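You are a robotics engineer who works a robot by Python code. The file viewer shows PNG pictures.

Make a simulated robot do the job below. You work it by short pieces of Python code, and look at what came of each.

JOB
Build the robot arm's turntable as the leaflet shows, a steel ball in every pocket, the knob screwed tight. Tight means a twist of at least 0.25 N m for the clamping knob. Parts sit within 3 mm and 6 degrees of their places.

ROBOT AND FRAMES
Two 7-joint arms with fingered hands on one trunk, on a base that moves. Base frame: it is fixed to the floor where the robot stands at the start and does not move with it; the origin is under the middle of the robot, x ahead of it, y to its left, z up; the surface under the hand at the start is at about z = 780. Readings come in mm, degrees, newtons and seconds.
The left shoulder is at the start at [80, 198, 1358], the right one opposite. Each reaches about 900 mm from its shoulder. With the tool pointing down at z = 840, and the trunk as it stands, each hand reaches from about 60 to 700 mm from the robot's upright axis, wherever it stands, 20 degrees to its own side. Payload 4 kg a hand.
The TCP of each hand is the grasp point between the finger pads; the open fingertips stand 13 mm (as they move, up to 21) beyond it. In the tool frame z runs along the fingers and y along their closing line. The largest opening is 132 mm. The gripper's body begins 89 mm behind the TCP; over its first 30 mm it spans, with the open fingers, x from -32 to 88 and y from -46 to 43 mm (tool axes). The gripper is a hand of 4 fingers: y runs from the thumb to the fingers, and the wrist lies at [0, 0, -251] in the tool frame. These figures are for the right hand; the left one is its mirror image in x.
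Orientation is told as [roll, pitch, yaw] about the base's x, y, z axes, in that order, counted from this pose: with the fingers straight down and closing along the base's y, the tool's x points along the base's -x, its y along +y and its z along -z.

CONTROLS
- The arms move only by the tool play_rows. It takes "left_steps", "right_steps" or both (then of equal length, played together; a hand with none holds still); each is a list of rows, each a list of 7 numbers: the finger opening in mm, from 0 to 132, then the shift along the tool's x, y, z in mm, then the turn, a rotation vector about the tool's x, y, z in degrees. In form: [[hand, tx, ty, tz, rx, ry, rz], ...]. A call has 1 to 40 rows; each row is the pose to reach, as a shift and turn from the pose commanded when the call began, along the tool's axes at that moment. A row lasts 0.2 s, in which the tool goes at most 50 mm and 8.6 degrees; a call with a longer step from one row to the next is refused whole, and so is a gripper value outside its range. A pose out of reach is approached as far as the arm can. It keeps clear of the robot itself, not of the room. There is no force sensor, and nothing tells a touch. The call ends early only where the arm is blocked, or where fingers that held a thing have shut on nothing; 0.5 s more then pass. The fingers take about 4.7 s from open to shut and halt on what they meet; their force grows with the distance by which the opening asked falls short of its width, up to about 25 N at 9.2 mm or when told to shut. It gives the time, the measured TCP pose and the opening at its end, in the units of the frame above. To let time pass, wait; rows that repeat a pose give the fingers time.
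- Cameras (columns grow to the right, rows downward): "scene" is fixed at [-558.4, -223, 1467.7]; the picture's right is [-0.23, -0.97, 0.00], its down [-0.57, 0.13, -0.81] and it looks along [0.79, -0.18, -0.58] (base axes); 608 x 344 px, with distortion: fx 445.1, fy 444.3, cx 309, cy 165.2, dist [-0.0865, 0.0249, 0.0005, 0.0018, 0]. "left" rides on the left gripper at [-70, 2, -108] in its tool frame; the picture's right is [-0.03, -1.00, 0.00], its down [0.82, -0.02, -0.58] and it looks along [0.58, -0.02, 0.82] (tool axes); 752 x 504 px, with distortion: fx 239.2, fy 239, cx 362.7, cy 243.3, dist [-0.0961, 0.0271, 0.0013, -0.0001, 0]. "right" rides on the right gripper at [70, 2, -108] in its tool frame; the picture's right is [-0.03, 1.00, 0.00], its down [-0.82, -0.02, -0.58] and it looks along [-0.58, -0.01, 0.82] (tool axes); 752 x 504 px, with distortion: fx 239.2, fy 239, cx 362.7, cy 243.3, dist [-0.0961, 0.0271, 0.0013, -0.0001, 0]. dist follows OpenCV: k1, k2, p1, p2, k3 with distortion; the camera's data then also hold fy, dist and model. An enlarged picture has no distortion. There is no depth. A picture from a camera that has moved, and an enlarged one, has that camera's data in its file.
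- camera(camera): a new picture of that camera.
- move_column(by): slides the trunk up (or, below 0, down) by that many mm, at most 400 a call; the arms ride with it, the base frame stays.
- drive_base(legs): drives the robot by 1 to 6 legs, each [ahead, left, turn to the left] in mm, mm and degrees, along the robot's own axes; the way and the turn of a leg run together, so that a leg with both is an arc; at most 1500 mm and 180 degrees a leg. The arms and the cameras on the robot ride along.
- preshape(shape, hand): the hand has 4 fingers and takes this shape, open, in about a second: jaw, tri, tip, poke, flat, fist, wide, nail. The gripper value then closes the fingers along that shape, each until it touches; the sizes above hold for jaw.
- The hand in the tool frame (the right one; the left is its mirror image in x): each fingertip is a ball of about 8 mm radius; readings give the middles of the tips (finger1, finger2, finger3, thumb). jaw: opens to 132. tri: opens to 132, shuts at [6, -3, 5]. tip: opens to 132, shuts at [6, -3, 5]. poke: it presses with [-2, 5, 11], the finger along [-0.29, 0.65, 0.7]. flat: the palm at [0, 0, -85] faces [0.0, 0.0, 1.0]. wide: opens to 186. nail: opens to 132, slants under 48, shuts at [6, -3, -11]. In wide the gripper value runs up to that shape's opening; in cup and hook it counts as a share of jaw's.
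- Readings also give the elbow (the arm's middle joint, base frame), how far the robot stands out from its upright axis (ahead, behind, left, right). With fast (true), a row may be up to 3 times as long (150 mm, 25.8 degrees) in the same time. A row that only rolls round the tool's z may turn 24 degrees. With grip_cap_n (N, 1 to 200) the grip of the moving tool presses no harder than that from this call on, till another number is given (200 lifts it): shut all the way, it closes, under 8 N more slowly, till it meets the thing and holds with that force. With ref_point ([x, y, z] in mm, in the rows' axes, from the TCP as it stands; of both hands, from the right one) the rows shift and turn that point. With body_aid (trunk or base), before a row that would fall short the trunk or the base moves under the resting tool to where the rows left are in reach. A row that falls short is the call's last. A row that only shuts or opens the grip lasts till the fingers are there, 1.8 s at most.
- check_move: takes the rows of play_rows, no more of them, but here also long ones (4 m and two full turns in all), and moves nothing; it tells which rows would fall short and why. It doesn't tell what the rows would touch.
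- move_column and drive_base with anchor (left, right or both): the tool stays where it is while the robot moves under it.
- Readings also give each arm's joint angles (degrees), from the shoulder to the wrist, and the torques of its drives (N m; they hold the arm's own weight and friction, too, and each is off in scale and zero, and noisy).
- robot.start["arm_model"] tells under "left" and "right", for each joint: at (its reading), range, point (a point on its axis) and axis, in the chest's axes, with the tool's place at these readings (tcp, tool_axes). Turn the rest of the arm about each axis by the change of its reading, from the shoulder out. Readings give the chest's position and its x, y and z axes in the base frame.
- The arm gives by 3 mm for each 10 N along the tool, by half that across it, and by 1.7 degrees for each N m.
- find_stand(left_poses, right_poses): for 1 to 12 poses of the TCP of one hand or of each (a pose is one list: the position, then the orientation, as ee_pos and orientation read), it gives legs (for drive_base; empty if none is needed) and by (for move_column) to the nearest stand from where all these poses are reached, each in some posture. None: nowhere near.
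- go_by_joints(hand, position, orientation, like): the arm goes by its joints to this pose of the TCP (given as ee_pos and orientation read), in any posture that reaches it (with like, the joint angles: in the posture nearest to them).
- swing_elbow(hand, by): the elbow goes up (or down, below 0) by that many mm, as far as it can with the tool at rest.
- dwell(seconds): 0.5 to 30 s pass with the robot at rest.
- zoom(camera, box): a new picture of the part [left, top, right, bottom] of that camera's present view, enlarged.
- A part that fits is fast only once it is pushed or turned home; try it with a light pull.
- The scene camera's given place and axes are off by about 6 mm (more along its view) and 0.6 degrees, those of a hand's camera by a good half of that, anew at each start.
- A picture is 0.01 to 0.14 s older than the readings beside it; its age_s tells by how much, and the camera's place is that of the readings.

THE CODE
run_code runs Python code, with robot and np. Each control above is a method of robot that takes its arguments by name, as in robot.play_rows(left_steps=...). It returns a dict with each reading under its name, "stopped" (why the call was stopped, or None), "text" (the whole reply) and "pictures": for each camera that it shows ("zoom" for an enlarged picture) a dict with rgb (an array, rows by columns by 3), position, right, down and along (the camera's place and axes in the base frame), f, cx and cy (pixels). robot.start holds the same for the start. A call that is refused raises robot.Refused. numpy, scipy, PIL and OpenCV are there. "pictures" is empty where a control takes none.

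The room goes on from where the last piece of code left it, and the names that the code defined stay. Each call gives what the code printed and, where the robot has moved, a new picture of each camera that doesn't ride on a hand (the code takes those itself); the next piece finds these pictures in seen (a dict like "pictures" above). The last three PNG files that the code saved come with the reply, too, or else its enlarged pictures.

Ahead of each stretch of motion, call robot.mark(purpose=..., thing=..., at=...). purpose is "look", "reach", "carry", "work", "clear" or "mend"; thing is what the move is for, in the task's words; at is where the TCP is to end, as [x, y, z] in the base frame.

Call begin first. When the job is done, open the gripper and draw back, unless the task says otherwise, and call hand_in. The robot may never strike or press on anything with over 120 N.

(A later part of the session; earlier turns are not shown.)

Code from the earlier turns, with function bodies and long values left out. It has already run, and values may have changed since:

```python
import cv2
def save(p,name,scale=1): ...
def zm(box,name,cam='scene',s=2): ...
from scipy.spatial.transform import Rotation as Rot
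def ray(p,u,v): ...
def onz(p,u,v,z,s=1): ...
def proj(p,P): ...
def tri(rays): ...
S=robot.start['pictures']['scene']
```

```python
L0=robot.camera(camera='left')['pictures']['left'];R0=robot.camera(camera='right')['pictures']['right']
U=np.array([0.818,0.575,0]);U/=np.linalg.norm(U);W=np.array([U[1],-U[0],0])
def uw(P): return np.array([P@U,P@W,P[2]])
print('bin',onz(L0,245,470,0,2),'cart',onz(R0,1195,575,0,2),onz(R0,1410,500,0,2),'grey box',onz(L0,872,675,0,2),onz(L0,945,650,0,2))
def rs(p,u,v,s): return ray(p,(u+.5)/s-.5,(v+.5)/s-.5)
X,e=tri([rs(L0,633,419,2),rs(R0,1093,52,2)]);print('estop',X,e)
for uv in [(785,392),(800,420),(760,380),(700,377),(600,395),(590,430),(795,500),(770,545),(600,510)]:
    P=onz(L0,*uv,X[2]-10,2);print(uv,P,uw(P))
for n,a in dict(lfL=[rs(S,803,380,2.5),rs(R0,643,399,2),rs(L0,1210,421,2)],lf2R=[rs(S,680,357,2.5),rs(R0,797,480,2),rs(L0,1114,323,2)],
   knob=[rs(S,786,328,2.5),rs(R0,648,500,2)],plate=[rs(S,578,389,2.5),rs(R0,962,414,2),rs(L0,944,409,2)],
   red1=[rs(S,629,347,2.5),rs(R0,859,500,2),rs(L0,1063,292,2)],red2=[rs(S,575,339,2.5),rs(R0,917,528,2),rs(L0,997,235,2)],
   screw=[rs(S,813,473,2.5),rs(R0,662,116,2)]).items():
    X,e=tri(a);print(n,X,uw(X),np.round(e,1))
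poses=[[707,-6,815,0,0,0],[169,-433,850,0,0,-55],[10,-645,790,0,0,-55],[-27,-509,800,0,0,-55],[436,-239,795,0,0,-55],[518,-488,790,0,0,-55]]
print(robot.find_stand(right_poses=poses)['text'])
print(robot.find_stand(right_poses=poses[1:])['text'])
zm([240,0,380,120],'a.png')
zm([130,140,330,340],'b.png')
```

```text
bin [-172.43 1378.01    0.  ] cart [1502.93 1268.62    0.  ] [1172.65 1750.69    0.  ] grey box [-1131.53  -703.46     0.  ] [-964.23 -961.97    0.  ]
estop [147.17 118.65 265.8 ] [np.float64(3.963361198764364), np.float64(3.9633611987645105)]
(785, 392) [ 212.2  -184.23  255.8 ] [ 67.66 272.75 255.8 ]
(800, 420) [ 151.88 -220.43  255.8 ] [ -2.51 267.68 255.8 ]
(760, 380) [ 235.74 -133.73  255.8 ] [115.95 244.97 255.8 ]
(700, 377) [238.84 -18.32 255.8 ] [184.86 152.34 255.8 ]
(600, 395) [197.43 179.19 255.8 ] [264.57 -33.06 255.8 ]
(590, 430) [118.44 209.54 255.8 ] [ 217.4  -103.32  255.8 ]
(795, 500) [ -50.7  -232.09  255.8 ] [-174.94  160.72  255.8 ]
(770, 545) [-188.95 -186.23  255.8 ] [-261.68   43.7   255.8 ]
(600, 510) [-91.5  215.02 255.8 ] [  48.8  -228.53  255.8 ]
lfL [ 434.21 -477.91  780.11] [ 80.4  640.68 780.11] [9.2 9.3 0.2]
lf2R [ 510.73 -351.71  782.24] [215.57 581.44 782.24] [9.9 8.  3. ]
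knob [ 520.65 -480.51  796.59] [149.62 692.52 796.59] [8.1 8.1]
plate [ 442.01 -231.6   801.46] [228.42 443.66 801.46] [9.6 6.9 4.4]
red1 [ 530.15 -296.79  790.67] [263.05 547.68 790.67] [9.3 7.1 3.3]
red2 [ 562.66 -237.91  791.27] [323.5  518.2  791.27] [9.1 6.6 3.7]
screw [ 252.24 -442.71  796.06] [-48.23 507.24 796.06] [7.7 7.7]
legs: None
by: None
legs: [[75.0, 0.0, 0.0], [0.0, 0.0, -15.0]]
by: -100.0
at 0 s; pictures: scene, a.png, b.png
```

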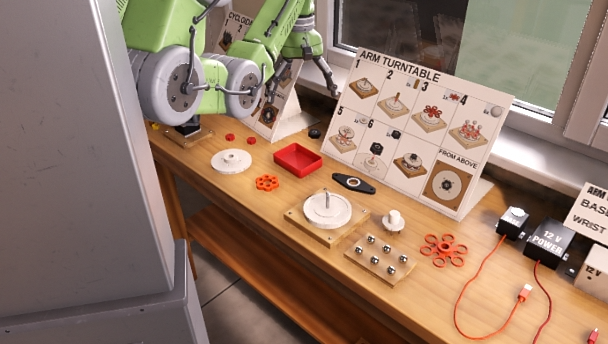

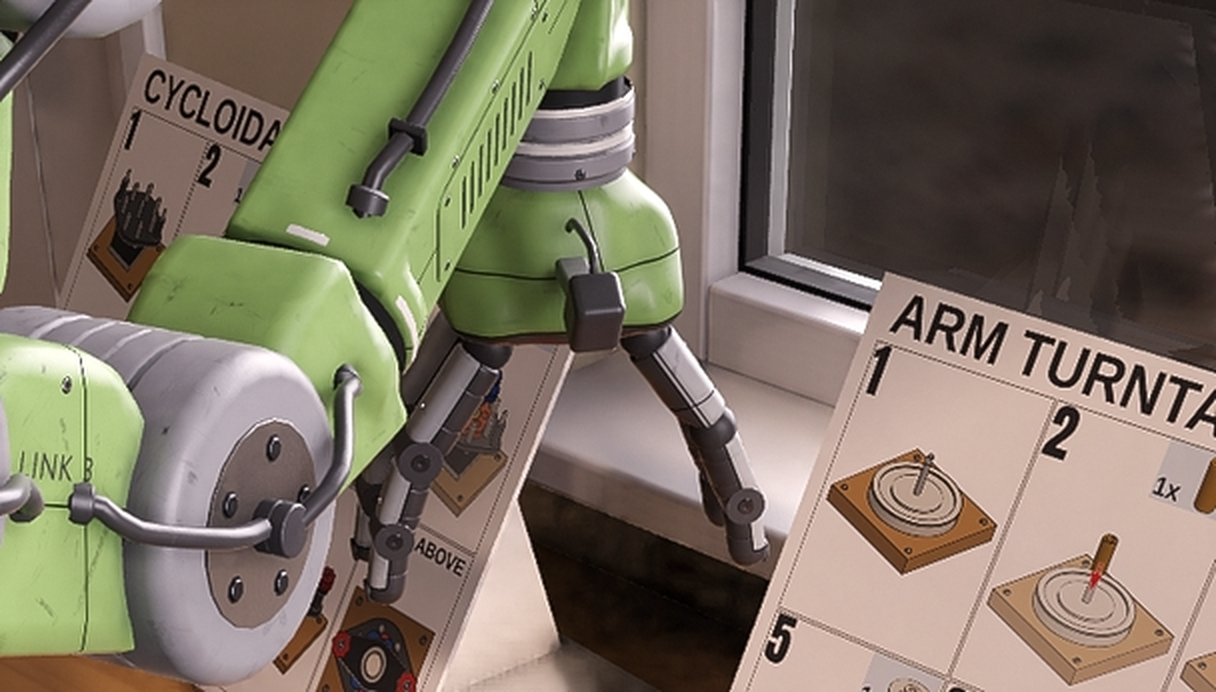

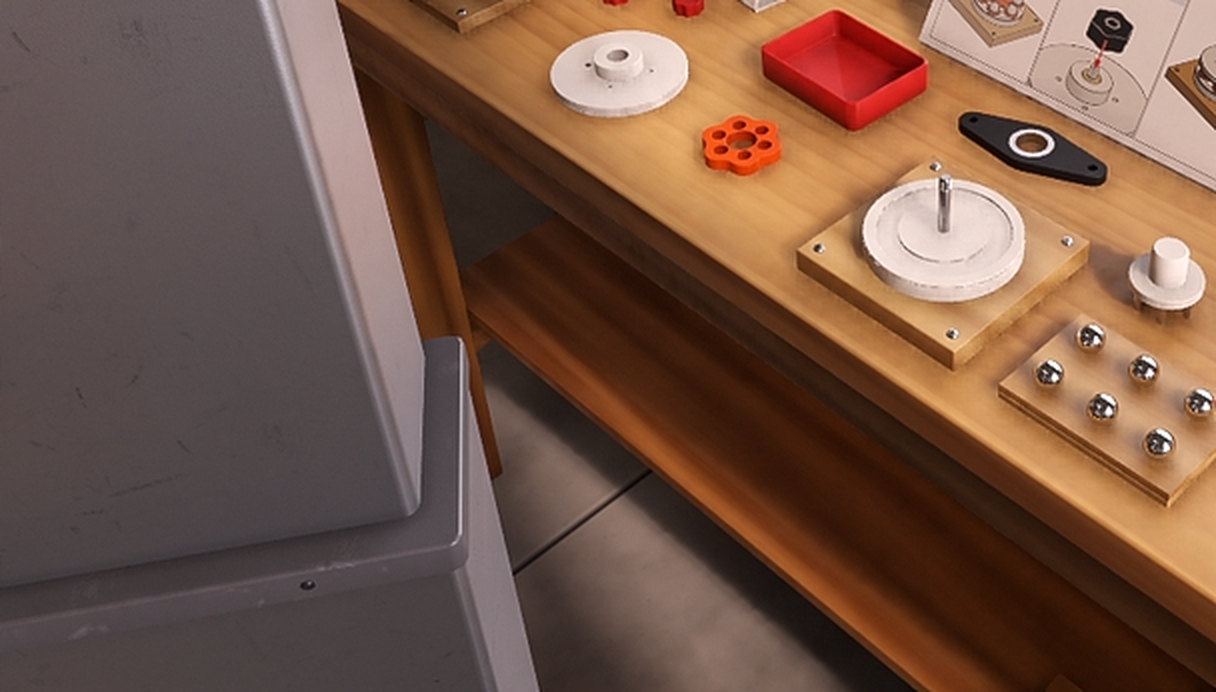

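```python
from scipy.optimize import least_squares
AM=robot.start['arm_model']
R_DOWN=np.diag([-1.,1,-1])
def Rof(o): return Rot.from_euler('xyz',o,degrees=True).as_matrix()@R_DOWN
def oof(R): return Rot.from_matrix(R@R_DOWN).as_euler('xyz',degrees=True)
def fk(h,q):
    m=AM[h];R=np.eye(3);t=np.zeros(3);pts=[]
    for i in range(7):
        a=np.array(m['axis'][i]);a=a/np.linalg.norm(a);p=np.array(m['point'][i])
        pts.append(R@p+t)
        Ri=Rot.from_rotvec(a*np.radians(q[i]-m['at'][i])).as_matrix()
        t=R@(p-Ri@p)+t;R=R@Ri
    return R@np.array(m['tcp'])+t,R@np.array(m['tool_axes']).T,np.array(pts)
def ik(h,P,R,chest,head,q0):
    Rc=Rot.from_euler('z',head,degrees=True).as_matrix()
    Pl=Rc.T@(np.array(P)-chest);Rl=Rc.T@R
    lo,hi=np.array(AM[h]['range']).T
    def f(q):
        p,r,_=fk(h,q);return np.r_[p-Pl,300*Rot.from_matrix(r@Rl.T).as_rotvec(),0.005*(q-q0)]
    s=least_squares(f,np.clip(q0,lo+.1,hi-.1),bounds=(lo,hi))
    return s.x,np.linalg.norm(s.fun[:6]),fk(h,s.x)[2]@Rc.T+chest
q0=np.array(robot.start['right_joint angles'])
T=dict(sleeve=[715,12,815],sleeveH=[715,12,940],pin=[175,-420,830],pinH=[175,-420,930],cage=[16,-633,790],cageH=[16,-633,900],b6=[-22,-498,800],b6H=[-22,-498,880],plate=[442,-228,795],knob=[523,-473,790],knobH=[523,-473,900])
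for (u0,w0,head,dz) in [(190,0,-15,-100),(210,0,-20,-100),(210,0,-20,-150)]:
    ch=u0*U+w0*W+np.array([0,0,1358.6+dz]);print(u0,w0,head,dz,ch)
    for n,P in T.items():
        d=np.array(P)-(ch+Rot.from_euler('z',head,degrees=True).apply([80,-198,0]))
        yaw=np.degrees(np.arctan2(d[1],d[0]))
        q,e,pts=ik('right',P,Rof([0,0,yaw]),ch,head,np.r_[head-yaw,q0[1:6],q0[6]+37]);print('  ',n,round(yaw),q.round(0),round(e,1),pts[2:5,2].round(0))
REF={}
for i,b in enumerate([[135,95,236,152],[195,115,296,172],[200,135,301,192],[255,115,356,172],[280,160,381,217],[275,185,376,242],[330,195,431,252],[330,230,431,287],[395,220,496,277],[480,190,608,290],[440,260,608,344],[315,40,520,225]]):
    REF[i]=robot.zoom(camera='scene',box=b)['pictures']['zoom'];REF[i]['box']=b
save(REF[7],'a.png',2);save(REF[8],'b.png',2);save(REF[2],'c.png',2)
```

```text
190 0 -15 -100 [ 155.44  109.26 1258.6 ]
   sleeve 12 [-27.  26.  35.  36. 139. 121.  48.] 0.0 [1109. 1060. 1038.]
   sleeveH 12 [-27.  29.  47.  38. 119. 149.  29.] 0.0 [1112. 1104. 1110.]
   pin -91 [ 76. -36.  69.  78. 122. 146.  32.] 0.0 [1123. 1002. 1005.]
   pinH -91 [ 76. -45.  95.  69. 106. 164.  16.] 7.0 [1141. 1060. 1076.]
   cage -107 [ 92.  31.  28.  33. 143. 113.  53.] 0.0 [1116. 1063. 1031.]
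   cageH -107 [ 92.  31.  40.  37. 128. 138.  38.] 0.0 [1114. 1093. 1088.]
   b6 -117 [102.  -4.  55.  53. 132. 131.  43.] 0.0 [1092. 1013. 1002.]
   b6H -117 [102.  -4.  64.  53. 117. 151.  28.] 0.0 [1092. 1040. 1047.]
   plate -26 [ 11. -41.  65.  83. 129. 136.  39.] 0.0 [1133.  994.  987.]
   knob -47 [ 32.  14.  42.  42. 138. 122.  48.] 0.0 [1096. 1033. 1011.]
   knobH -47 [ 32.  14.  54.  44. 120. 148.  30.] 0.0 [1096. 1068. 1072.]
210 0 -20 -100 [ 171.8   120.77 1258.6 ]
   sleeve 11 [-31.  26.  35.  36. 139. 121.  48.] 0.0 [1109. 1060. 1038.]
   sleeveH 11 [-31.  29.  47.  38. 119. 149.  29.] 0.0 [1112. 1104. 1110.]
   pin -91 [ 70. -34.  69.  76. 122. 145.  32.] 0.0 [1119. 1003. 1005.]
   pinH -91 [ 70. -42.  95.  66. 106. 164.  16.] 5.6 [1134. 1062. 1077.]
   cage -107 [ 87.  35.  25.  31. 144. 111.  54.] 0.0 [1122. 1070. 1036.]
   cageH -107 [ 87.  34.  37.  36. 129. 136.  39.] 0.0 [1119. 1099. 1092.]
   b6 -116 [ 96.  -2.  53.  52. 133. 130.  43.] 0.0 [1091. 1016. 1003.]
   b6H -116 [ 96.  -2.  63.  52. 118. 150.  28.] 0.0 [1091. 1042. 1048.]
   plate -27 [  8. -40.  65.  82. 129. 136.  39.] 0.0 [1131.  994.  987.]
   knob -48 [ 28.  17.  40.  41. 139. 121.  49.] 0.0 [1098. 1037. 1014.]
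   knobH -48 [ 28.  17.  52.  43. 121. 146.  31.] 0.0 [1099. 1071. 1074.]
210 0 -20 -150 [ 171.8   120.77 1208.6 ]
   sleeve 11 [-31.  26.  40.  38. 132. 132.  41.] 0.0 [1058. 1024. 1014.]
   sleeveH 11 [-31.  32.  52.  33. 109. 160.  19.] 0.0 [1066. 1085. 1097.]
   pin -91 [ 70. -37.  80.  73. 111. 158.  21.] 0.0 [1075.  977.  989.]
   pinH -91 [ 70. -44.  95.  72. 106. 164.  16.] 42.4 [1087. 1011. 1035.]
   cage -107 [ 87.  33.  32.  34. 138. 123.  48.] 0.0 [1069. 1030. 1010.]
   cageH -107 [ 87.  36.  41.  35. 121. 147.  31.] 0.0 [1073. 1070. 1073.]
   b6 -116 [ 96.  -2.  59.  53. 124. 142.  35.] 0.0 [1041.  980.  980.]
   b6H -116 [ 96.  -1.  73.  46. 108. 161.  18.] 0.0 [1041. 1023. 1036.]
   plate -27 [  8. -42.  72.  83. 118. 150.  28.] 0.0 [1084.  957.  963.]
   knob -48 [ 28.  16.  46.  43. 132. 132.  42.] 0.0 [1048. 1000.  989.]
   knobH -48 [ 28.  19.  58.  39. 111. 158.  21.] 0.0 [1050. 1048. 1059.]
at 0 s; pictures: a.png, b.png, c.png
```

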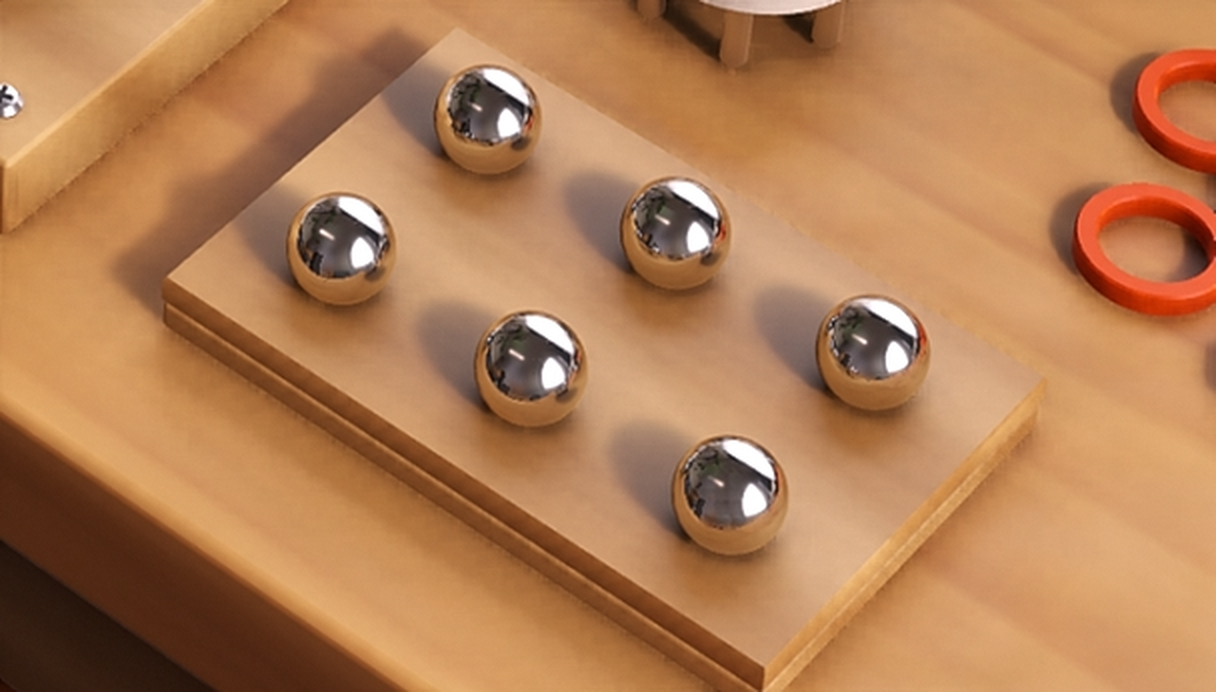

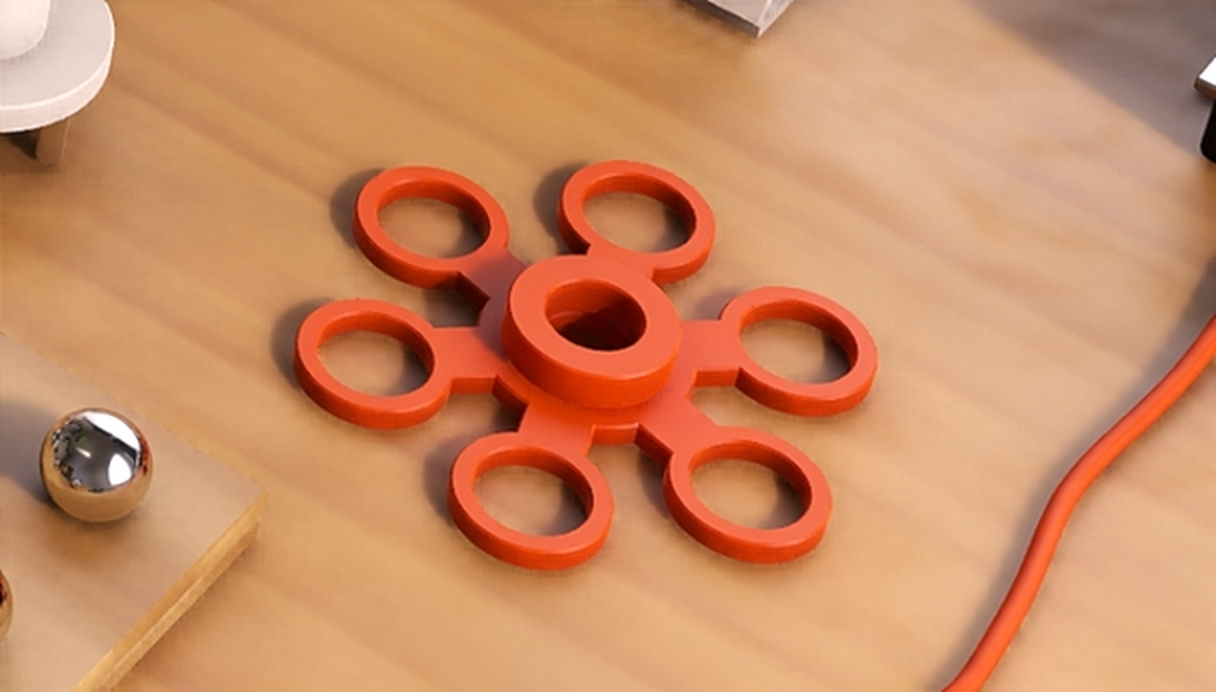

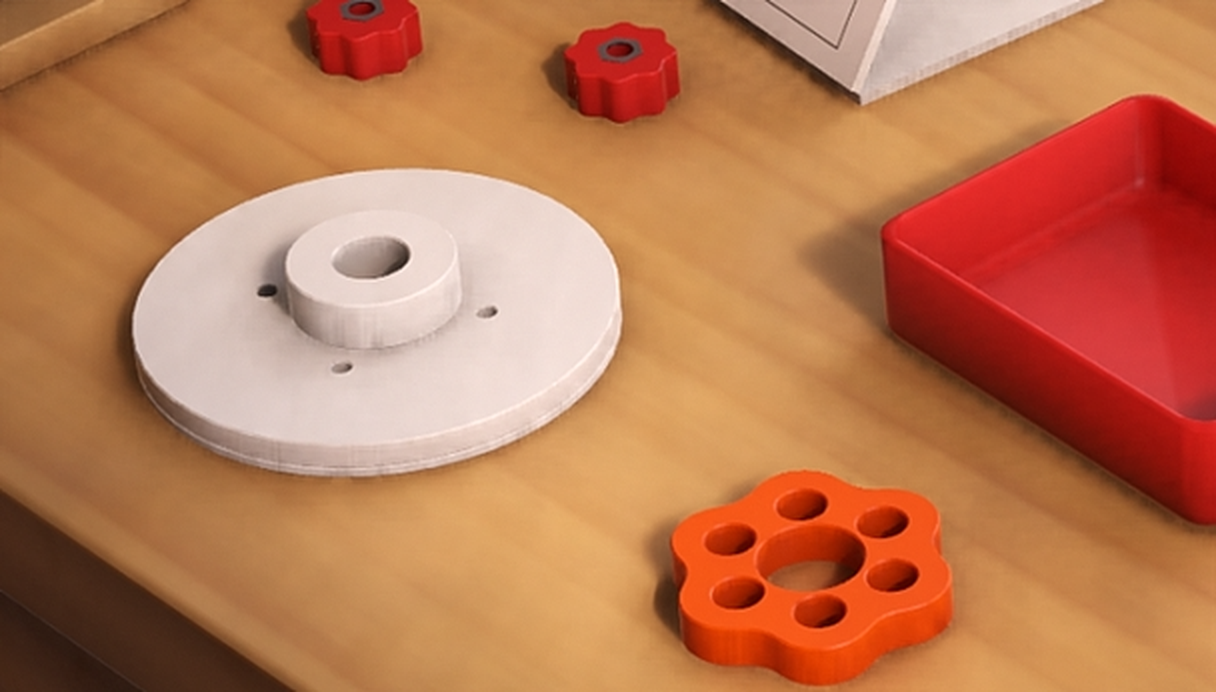

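```python
robot.mark(purpose='reach',thing='brass sleeve',at=[715,12,815])
r=robot.drive_base(legs=[[134,128,-18]]);print(r['text'])
L1=robot.camera(camera='left')['pictures']['left'];save(L1,'left.png',2)
R1=robot.camera(camera='right')['pictures']['right'];save(R1,'right.png',2)
```

```text
clock: 2.1
left_ee_pos: [636.4, -116.1, 1013.5]
left_orientation: [0.0, 0.1, -18.3]
left_grip_width: 132.0
left_shape: jaw
left_fingertips: [[-18.5, 74.1, 5.0], [18.3, 73.7, 5.4], [18.9, -73.9, 4.9], [-18.1, -74.3, 4.7]]
left_joint angles: [-30.0, 21.5, 41.0, 55.3, 106.4, 163.2, -133.5]
left_joint torques: [-2.75, 21.33, 16.96, 6.32, -0.2, 0.14, 0.17]
left_elbow: [440.7, 98.0, 1156.5]
right_ee_pos: [361.9, -384.1, 1015.1]
right_orientation: [0.1, 0.2, -18.2]
right_grip_width: 131.6
right_shape: jaw
right_fingertips: [[18.1, 74.2, 5.6], [-17.6, 73.8, 5.4], [-17.5, -74.3, 5.2], [18.2, -74.1, 5.0]]
right_joint angles: [37.0, -39.8, 92.4, 65.5, 105.7, 164.0, -21.3]
right_joint torques: [0.21, 5.72, 10.83, 6.1, -0.17, -0.26, -0.11]
right_elbow: [193.6, -146.4, 1156.5]
trunk travel left (down, up): [-768.0, 72.0]
robot x, y, heading: [154.5, 104.2, -18.2]
stands out: [624.0, 275.0, 290.0, 482.0]
chest position: [157.2, 103.6, 1358.4]
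chest axes: [[0.9499, -0.3126, -0.0036], [0.3126, 0.9499, 0.0003], [0.0033, -0.0014, 1.0]]
at 2 s; pictures: scene, left.png, right.png
```

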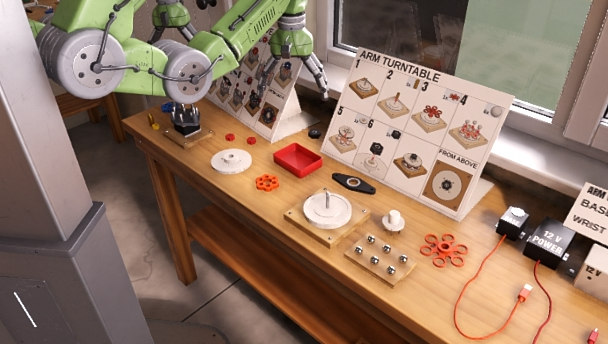

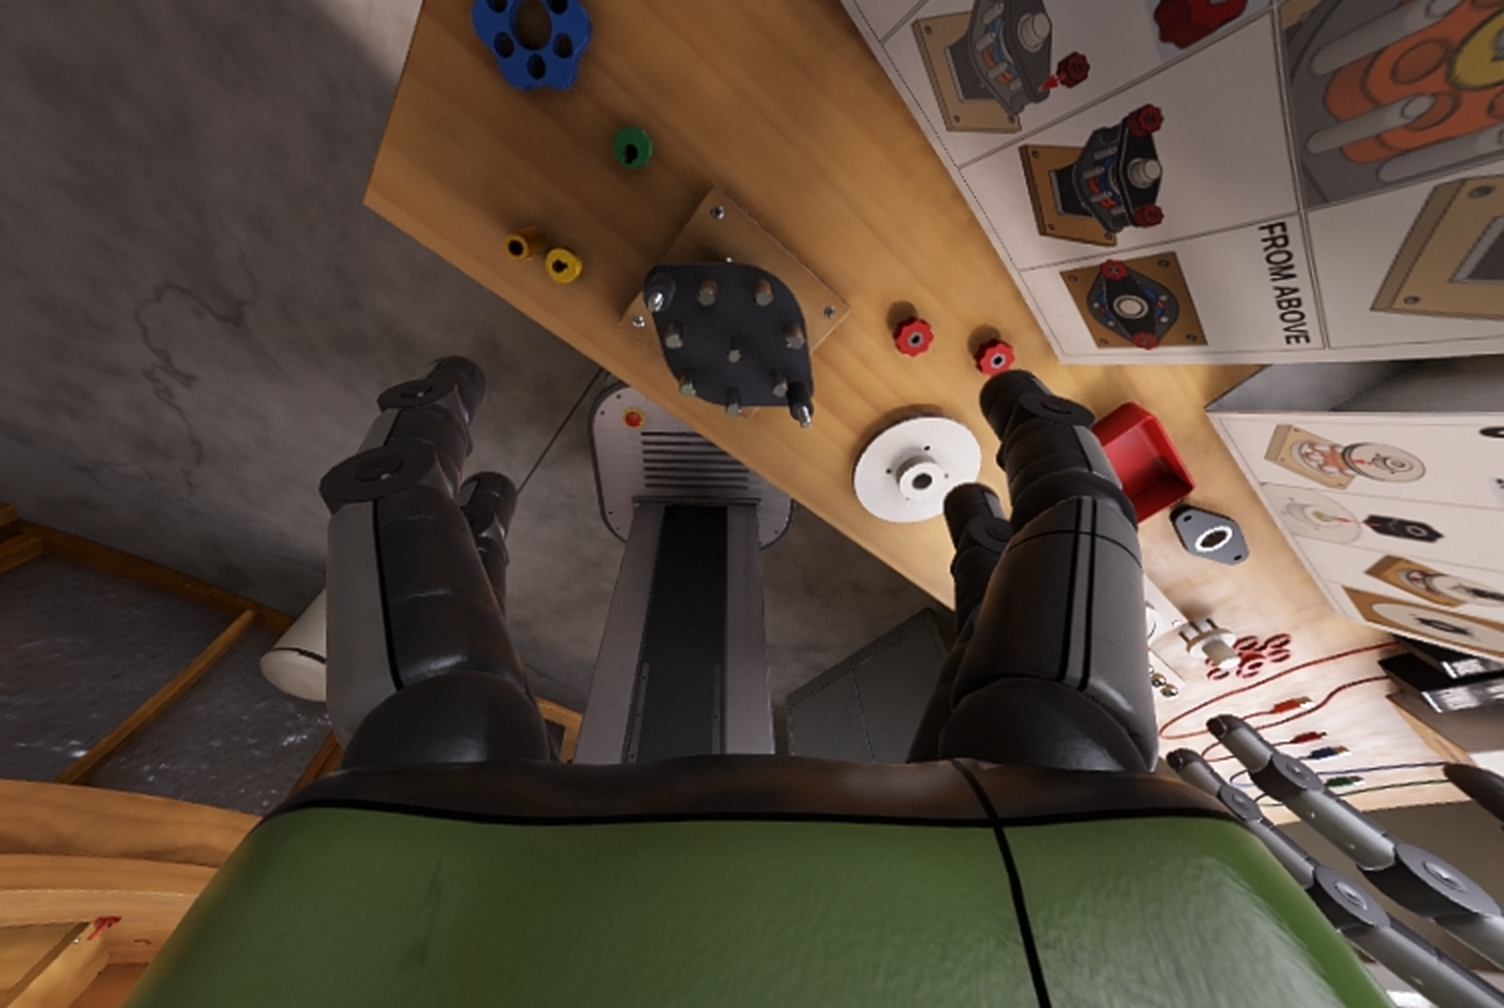

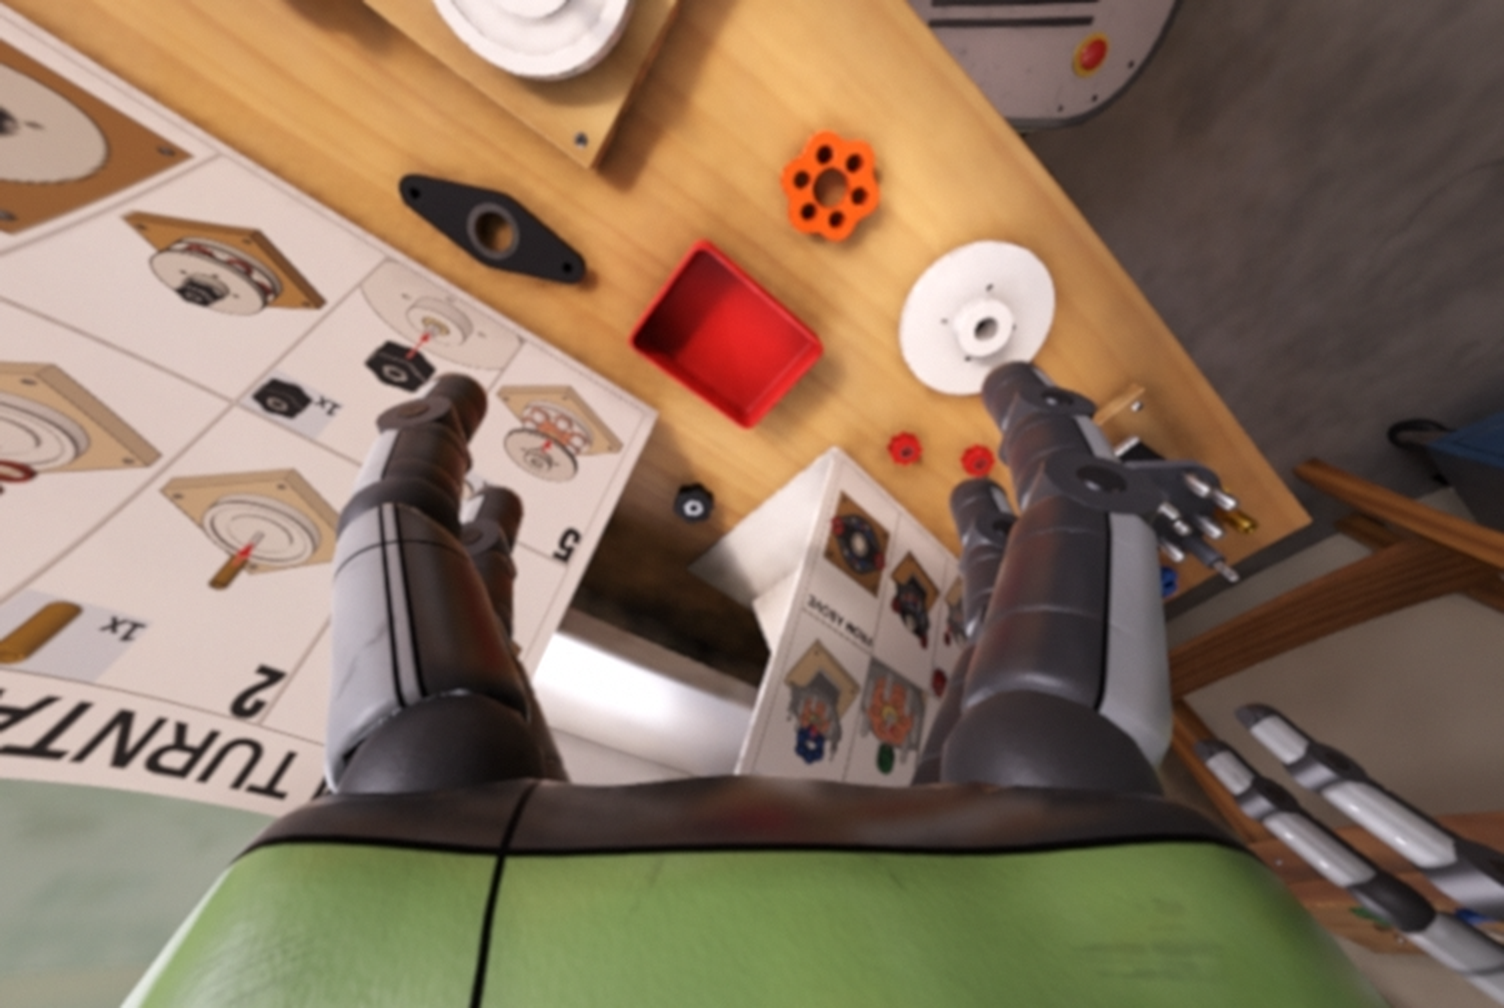

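```python
STATE=r
PICS={}
def zc(cam,u,v,name,k=6,s=2):
    Wd,Hd=(608,344) if cam=='scene' else (752,504)
    w=Wd/k;h=Hd/k
    l=min(max(u-w/2,0),Wd-w);t=min(max(v-h/2,0),Hd-h)
    z=robot.zoom(camera=cam,box=[int(round(l)),int(round(t)),int(round(l+w)),int(round(t+h))]);p=z['pictures']['zoom'];p['cam']=cam
    if cam!='scene': p['tcp']=np.array(STATE[cam+'_ee_pos']);p['ori']=np.array(STATE[cam+'_orientation']);p['tips']=np.array(STATE[cam+'_fingertips'])
    PICS[name]=p;save(p,name+'.png',s);return p
zc('scene',170,120,'s1');zc('left',275,125,'l1');zc('left',370,165,'l1b',5)
z=robot.zoom(camera='left',box=[0,0,100,100]);print(z.keys(),z['text'])
```

```text
dict_keys(['stopped', 'text', '4.55 times; it has an f, cx and cy of its own', 'pictures']) 4.55 times; it has an f, cx and cy of its own
at 2 s; pictures: s1.png, l1.png, l1b.png
```

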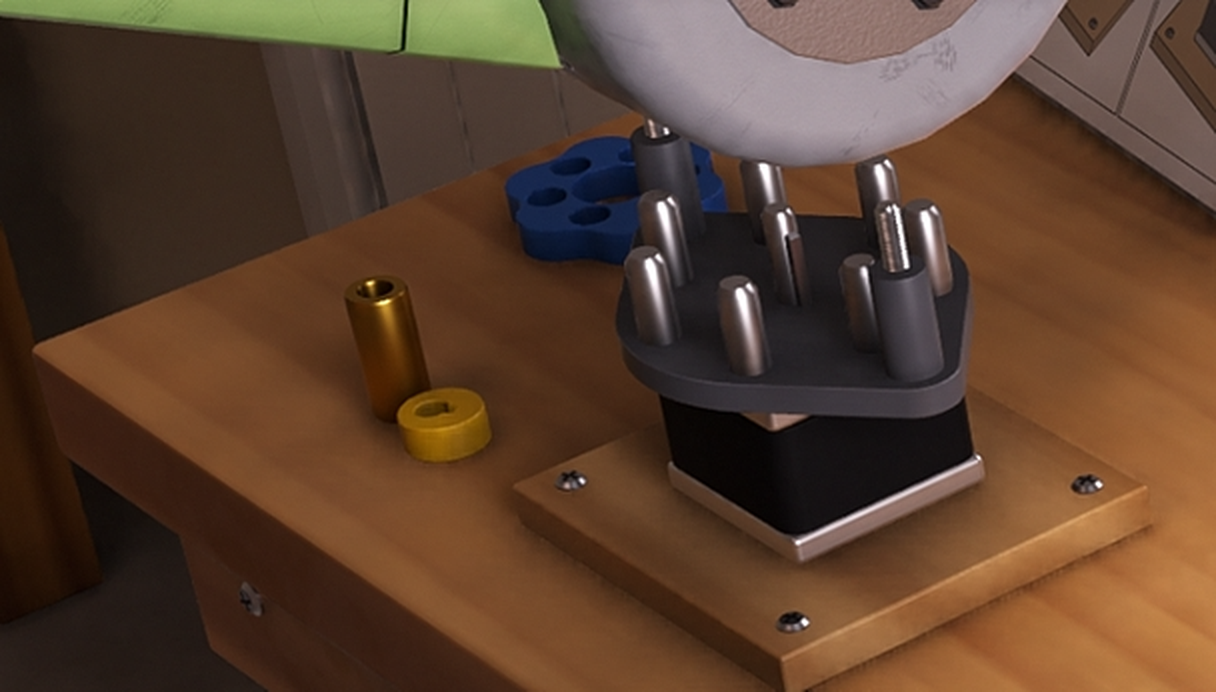

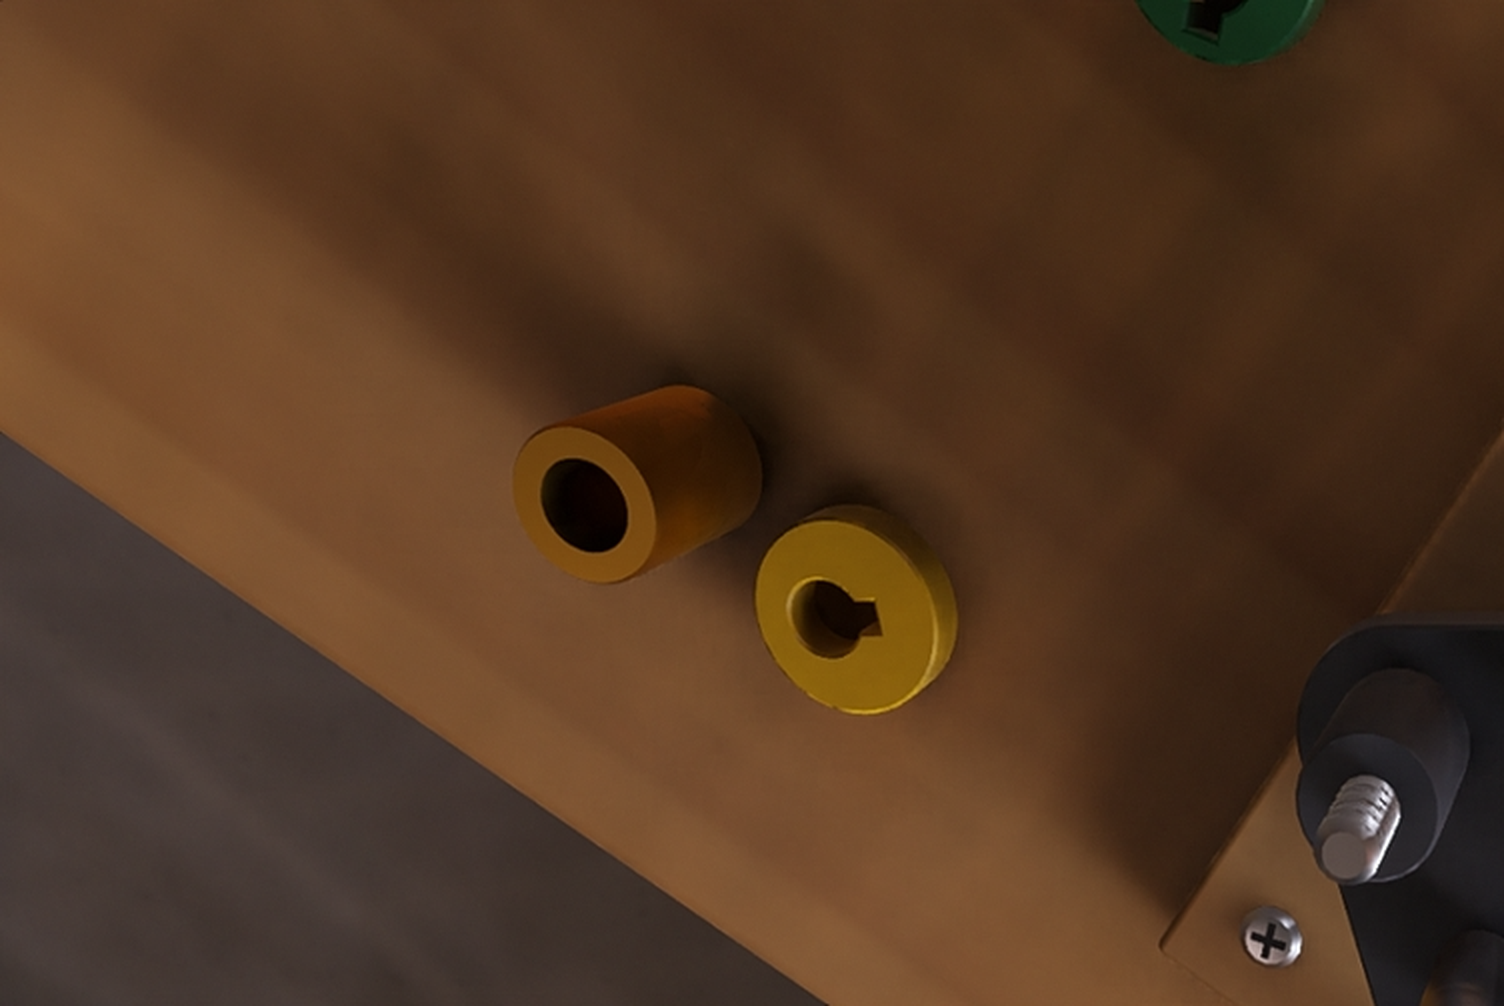

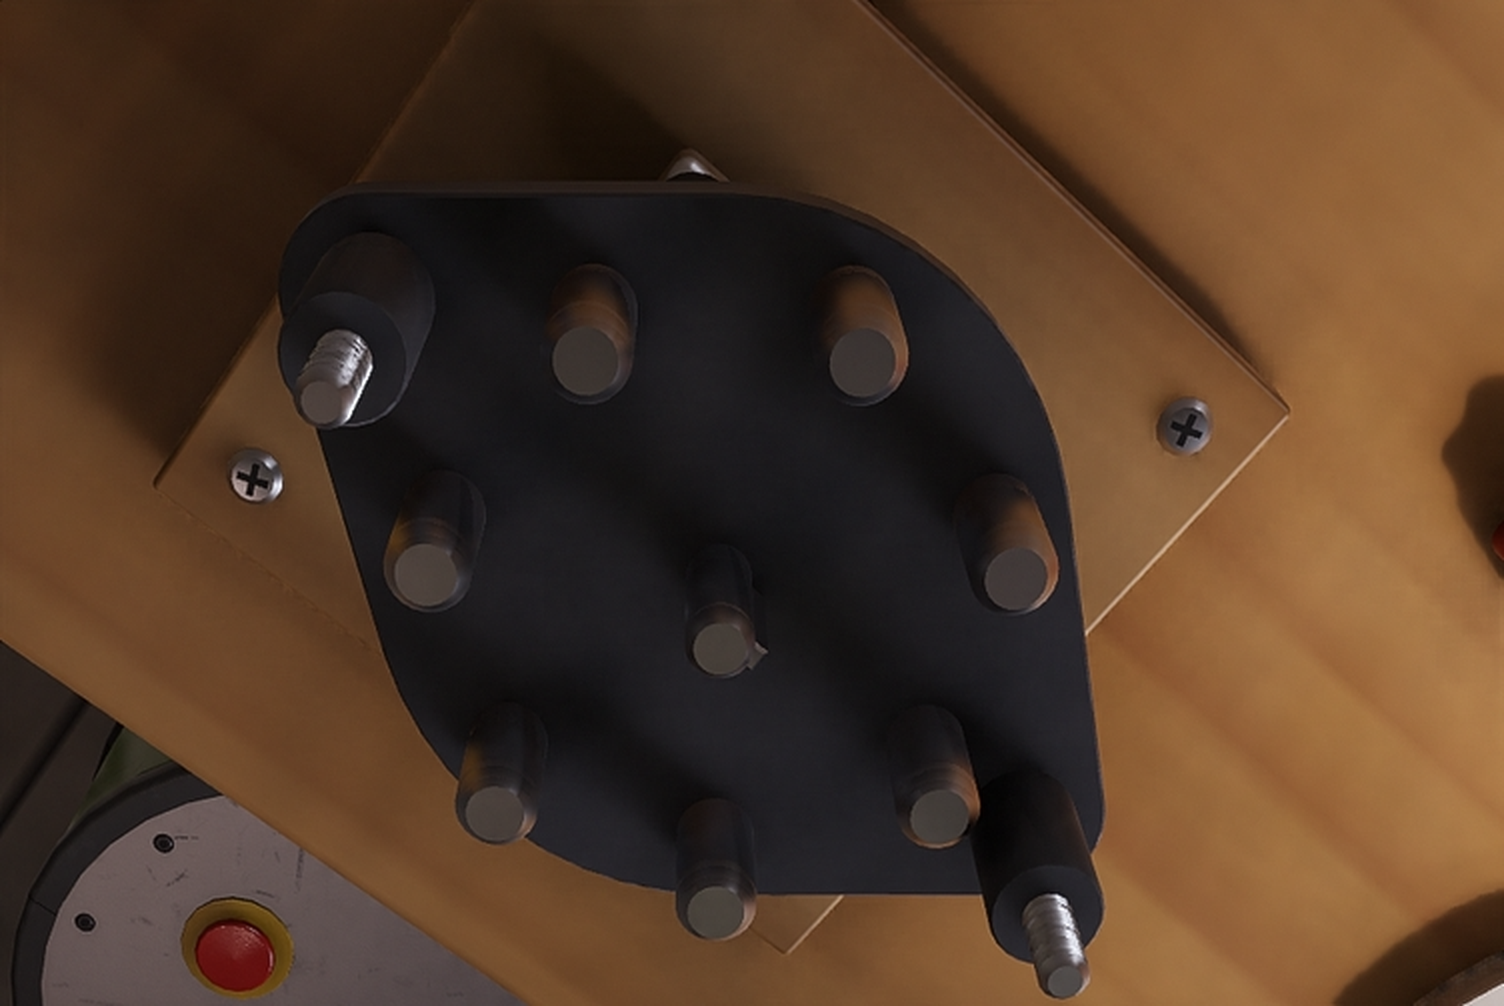

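```python
zc('left',465,210,'l1c',4);zc('right',460,150,'r1a',2.6);zc('right',270,90,'r1b',4)
```

```text
at 2 s; pictures: l1c.png, r1a.png, r1b.png
```

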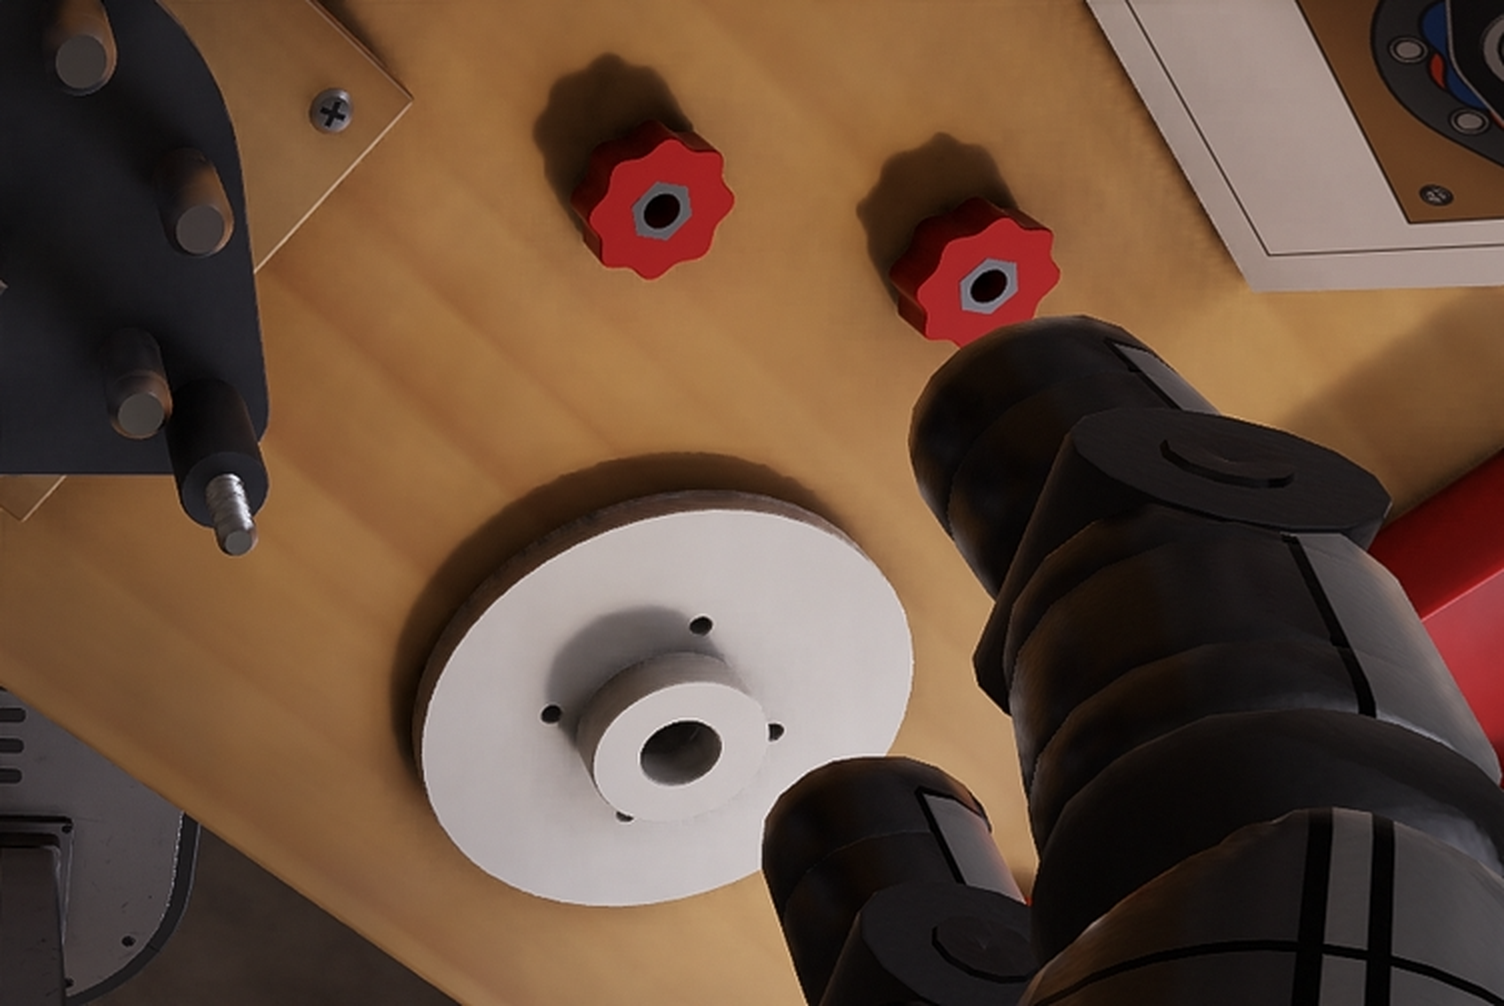

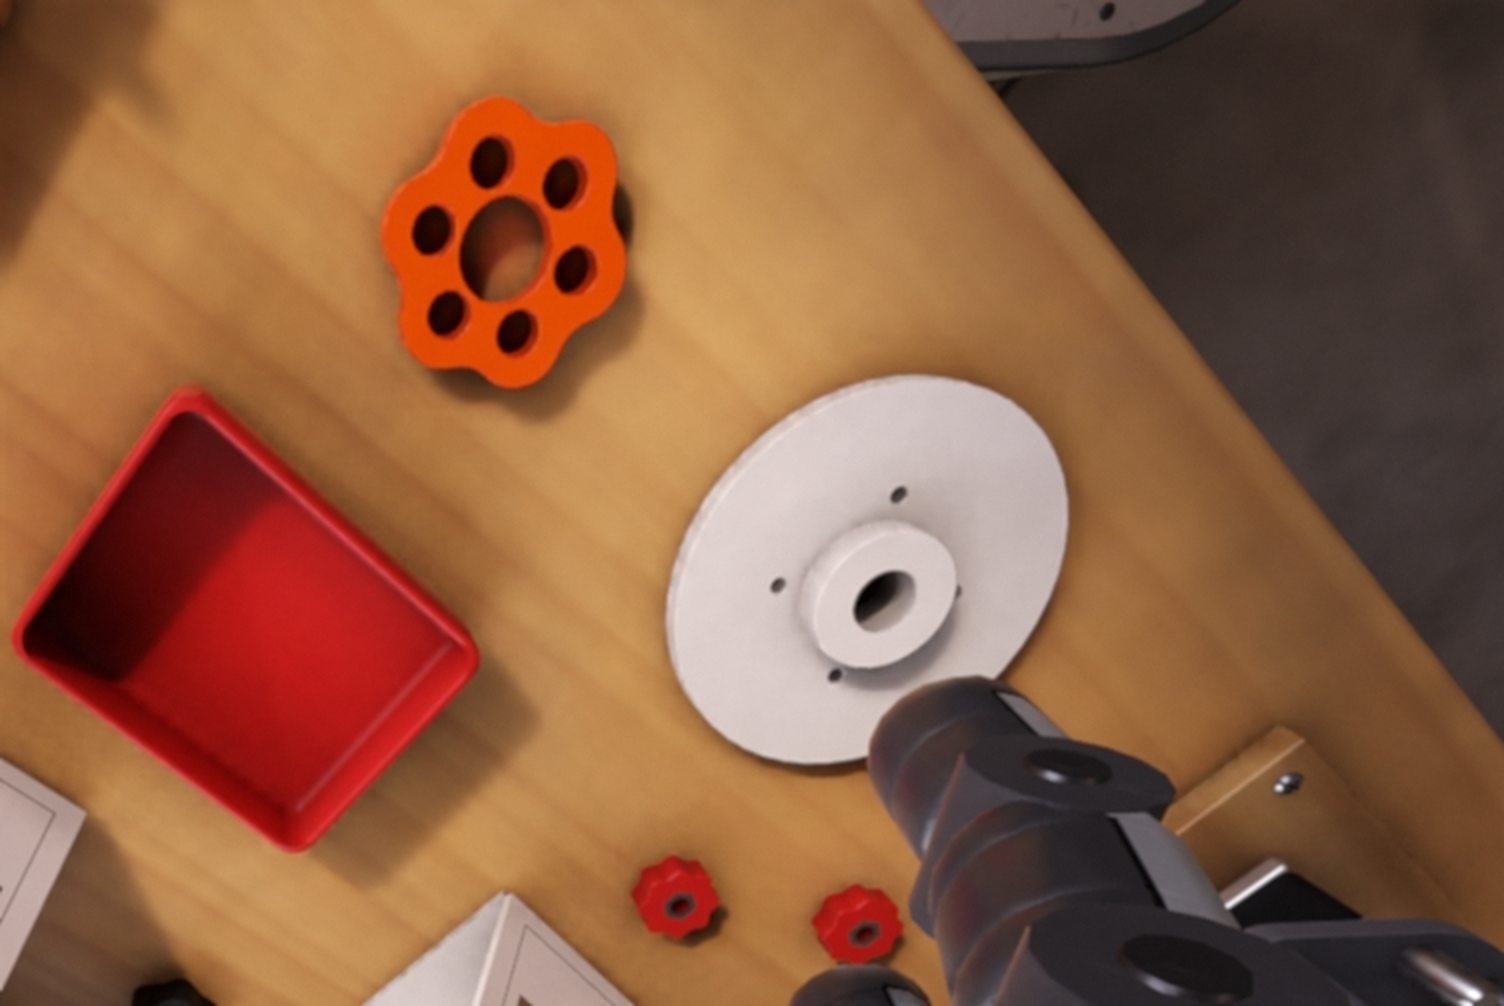

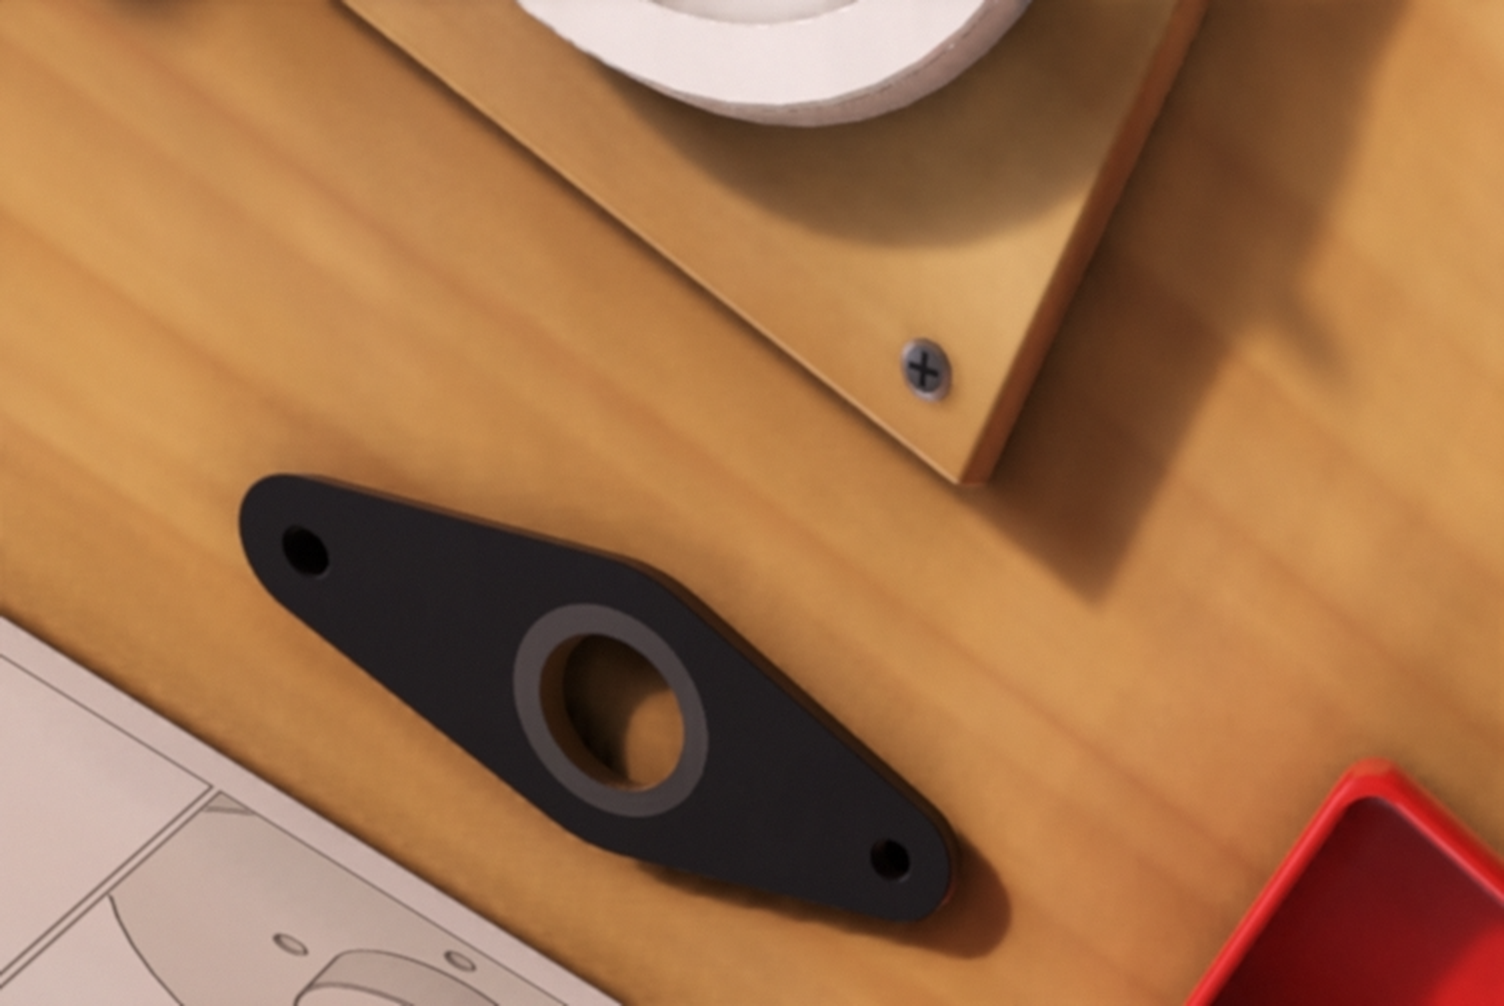

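```python
zc('right',370,240,'r1c',5);zc('scene',300,140,'s2');zc('scene',332,203,'s3',5)
```

```text
at 2 s; pictures: r1c.png, s2.png, s3.png
```

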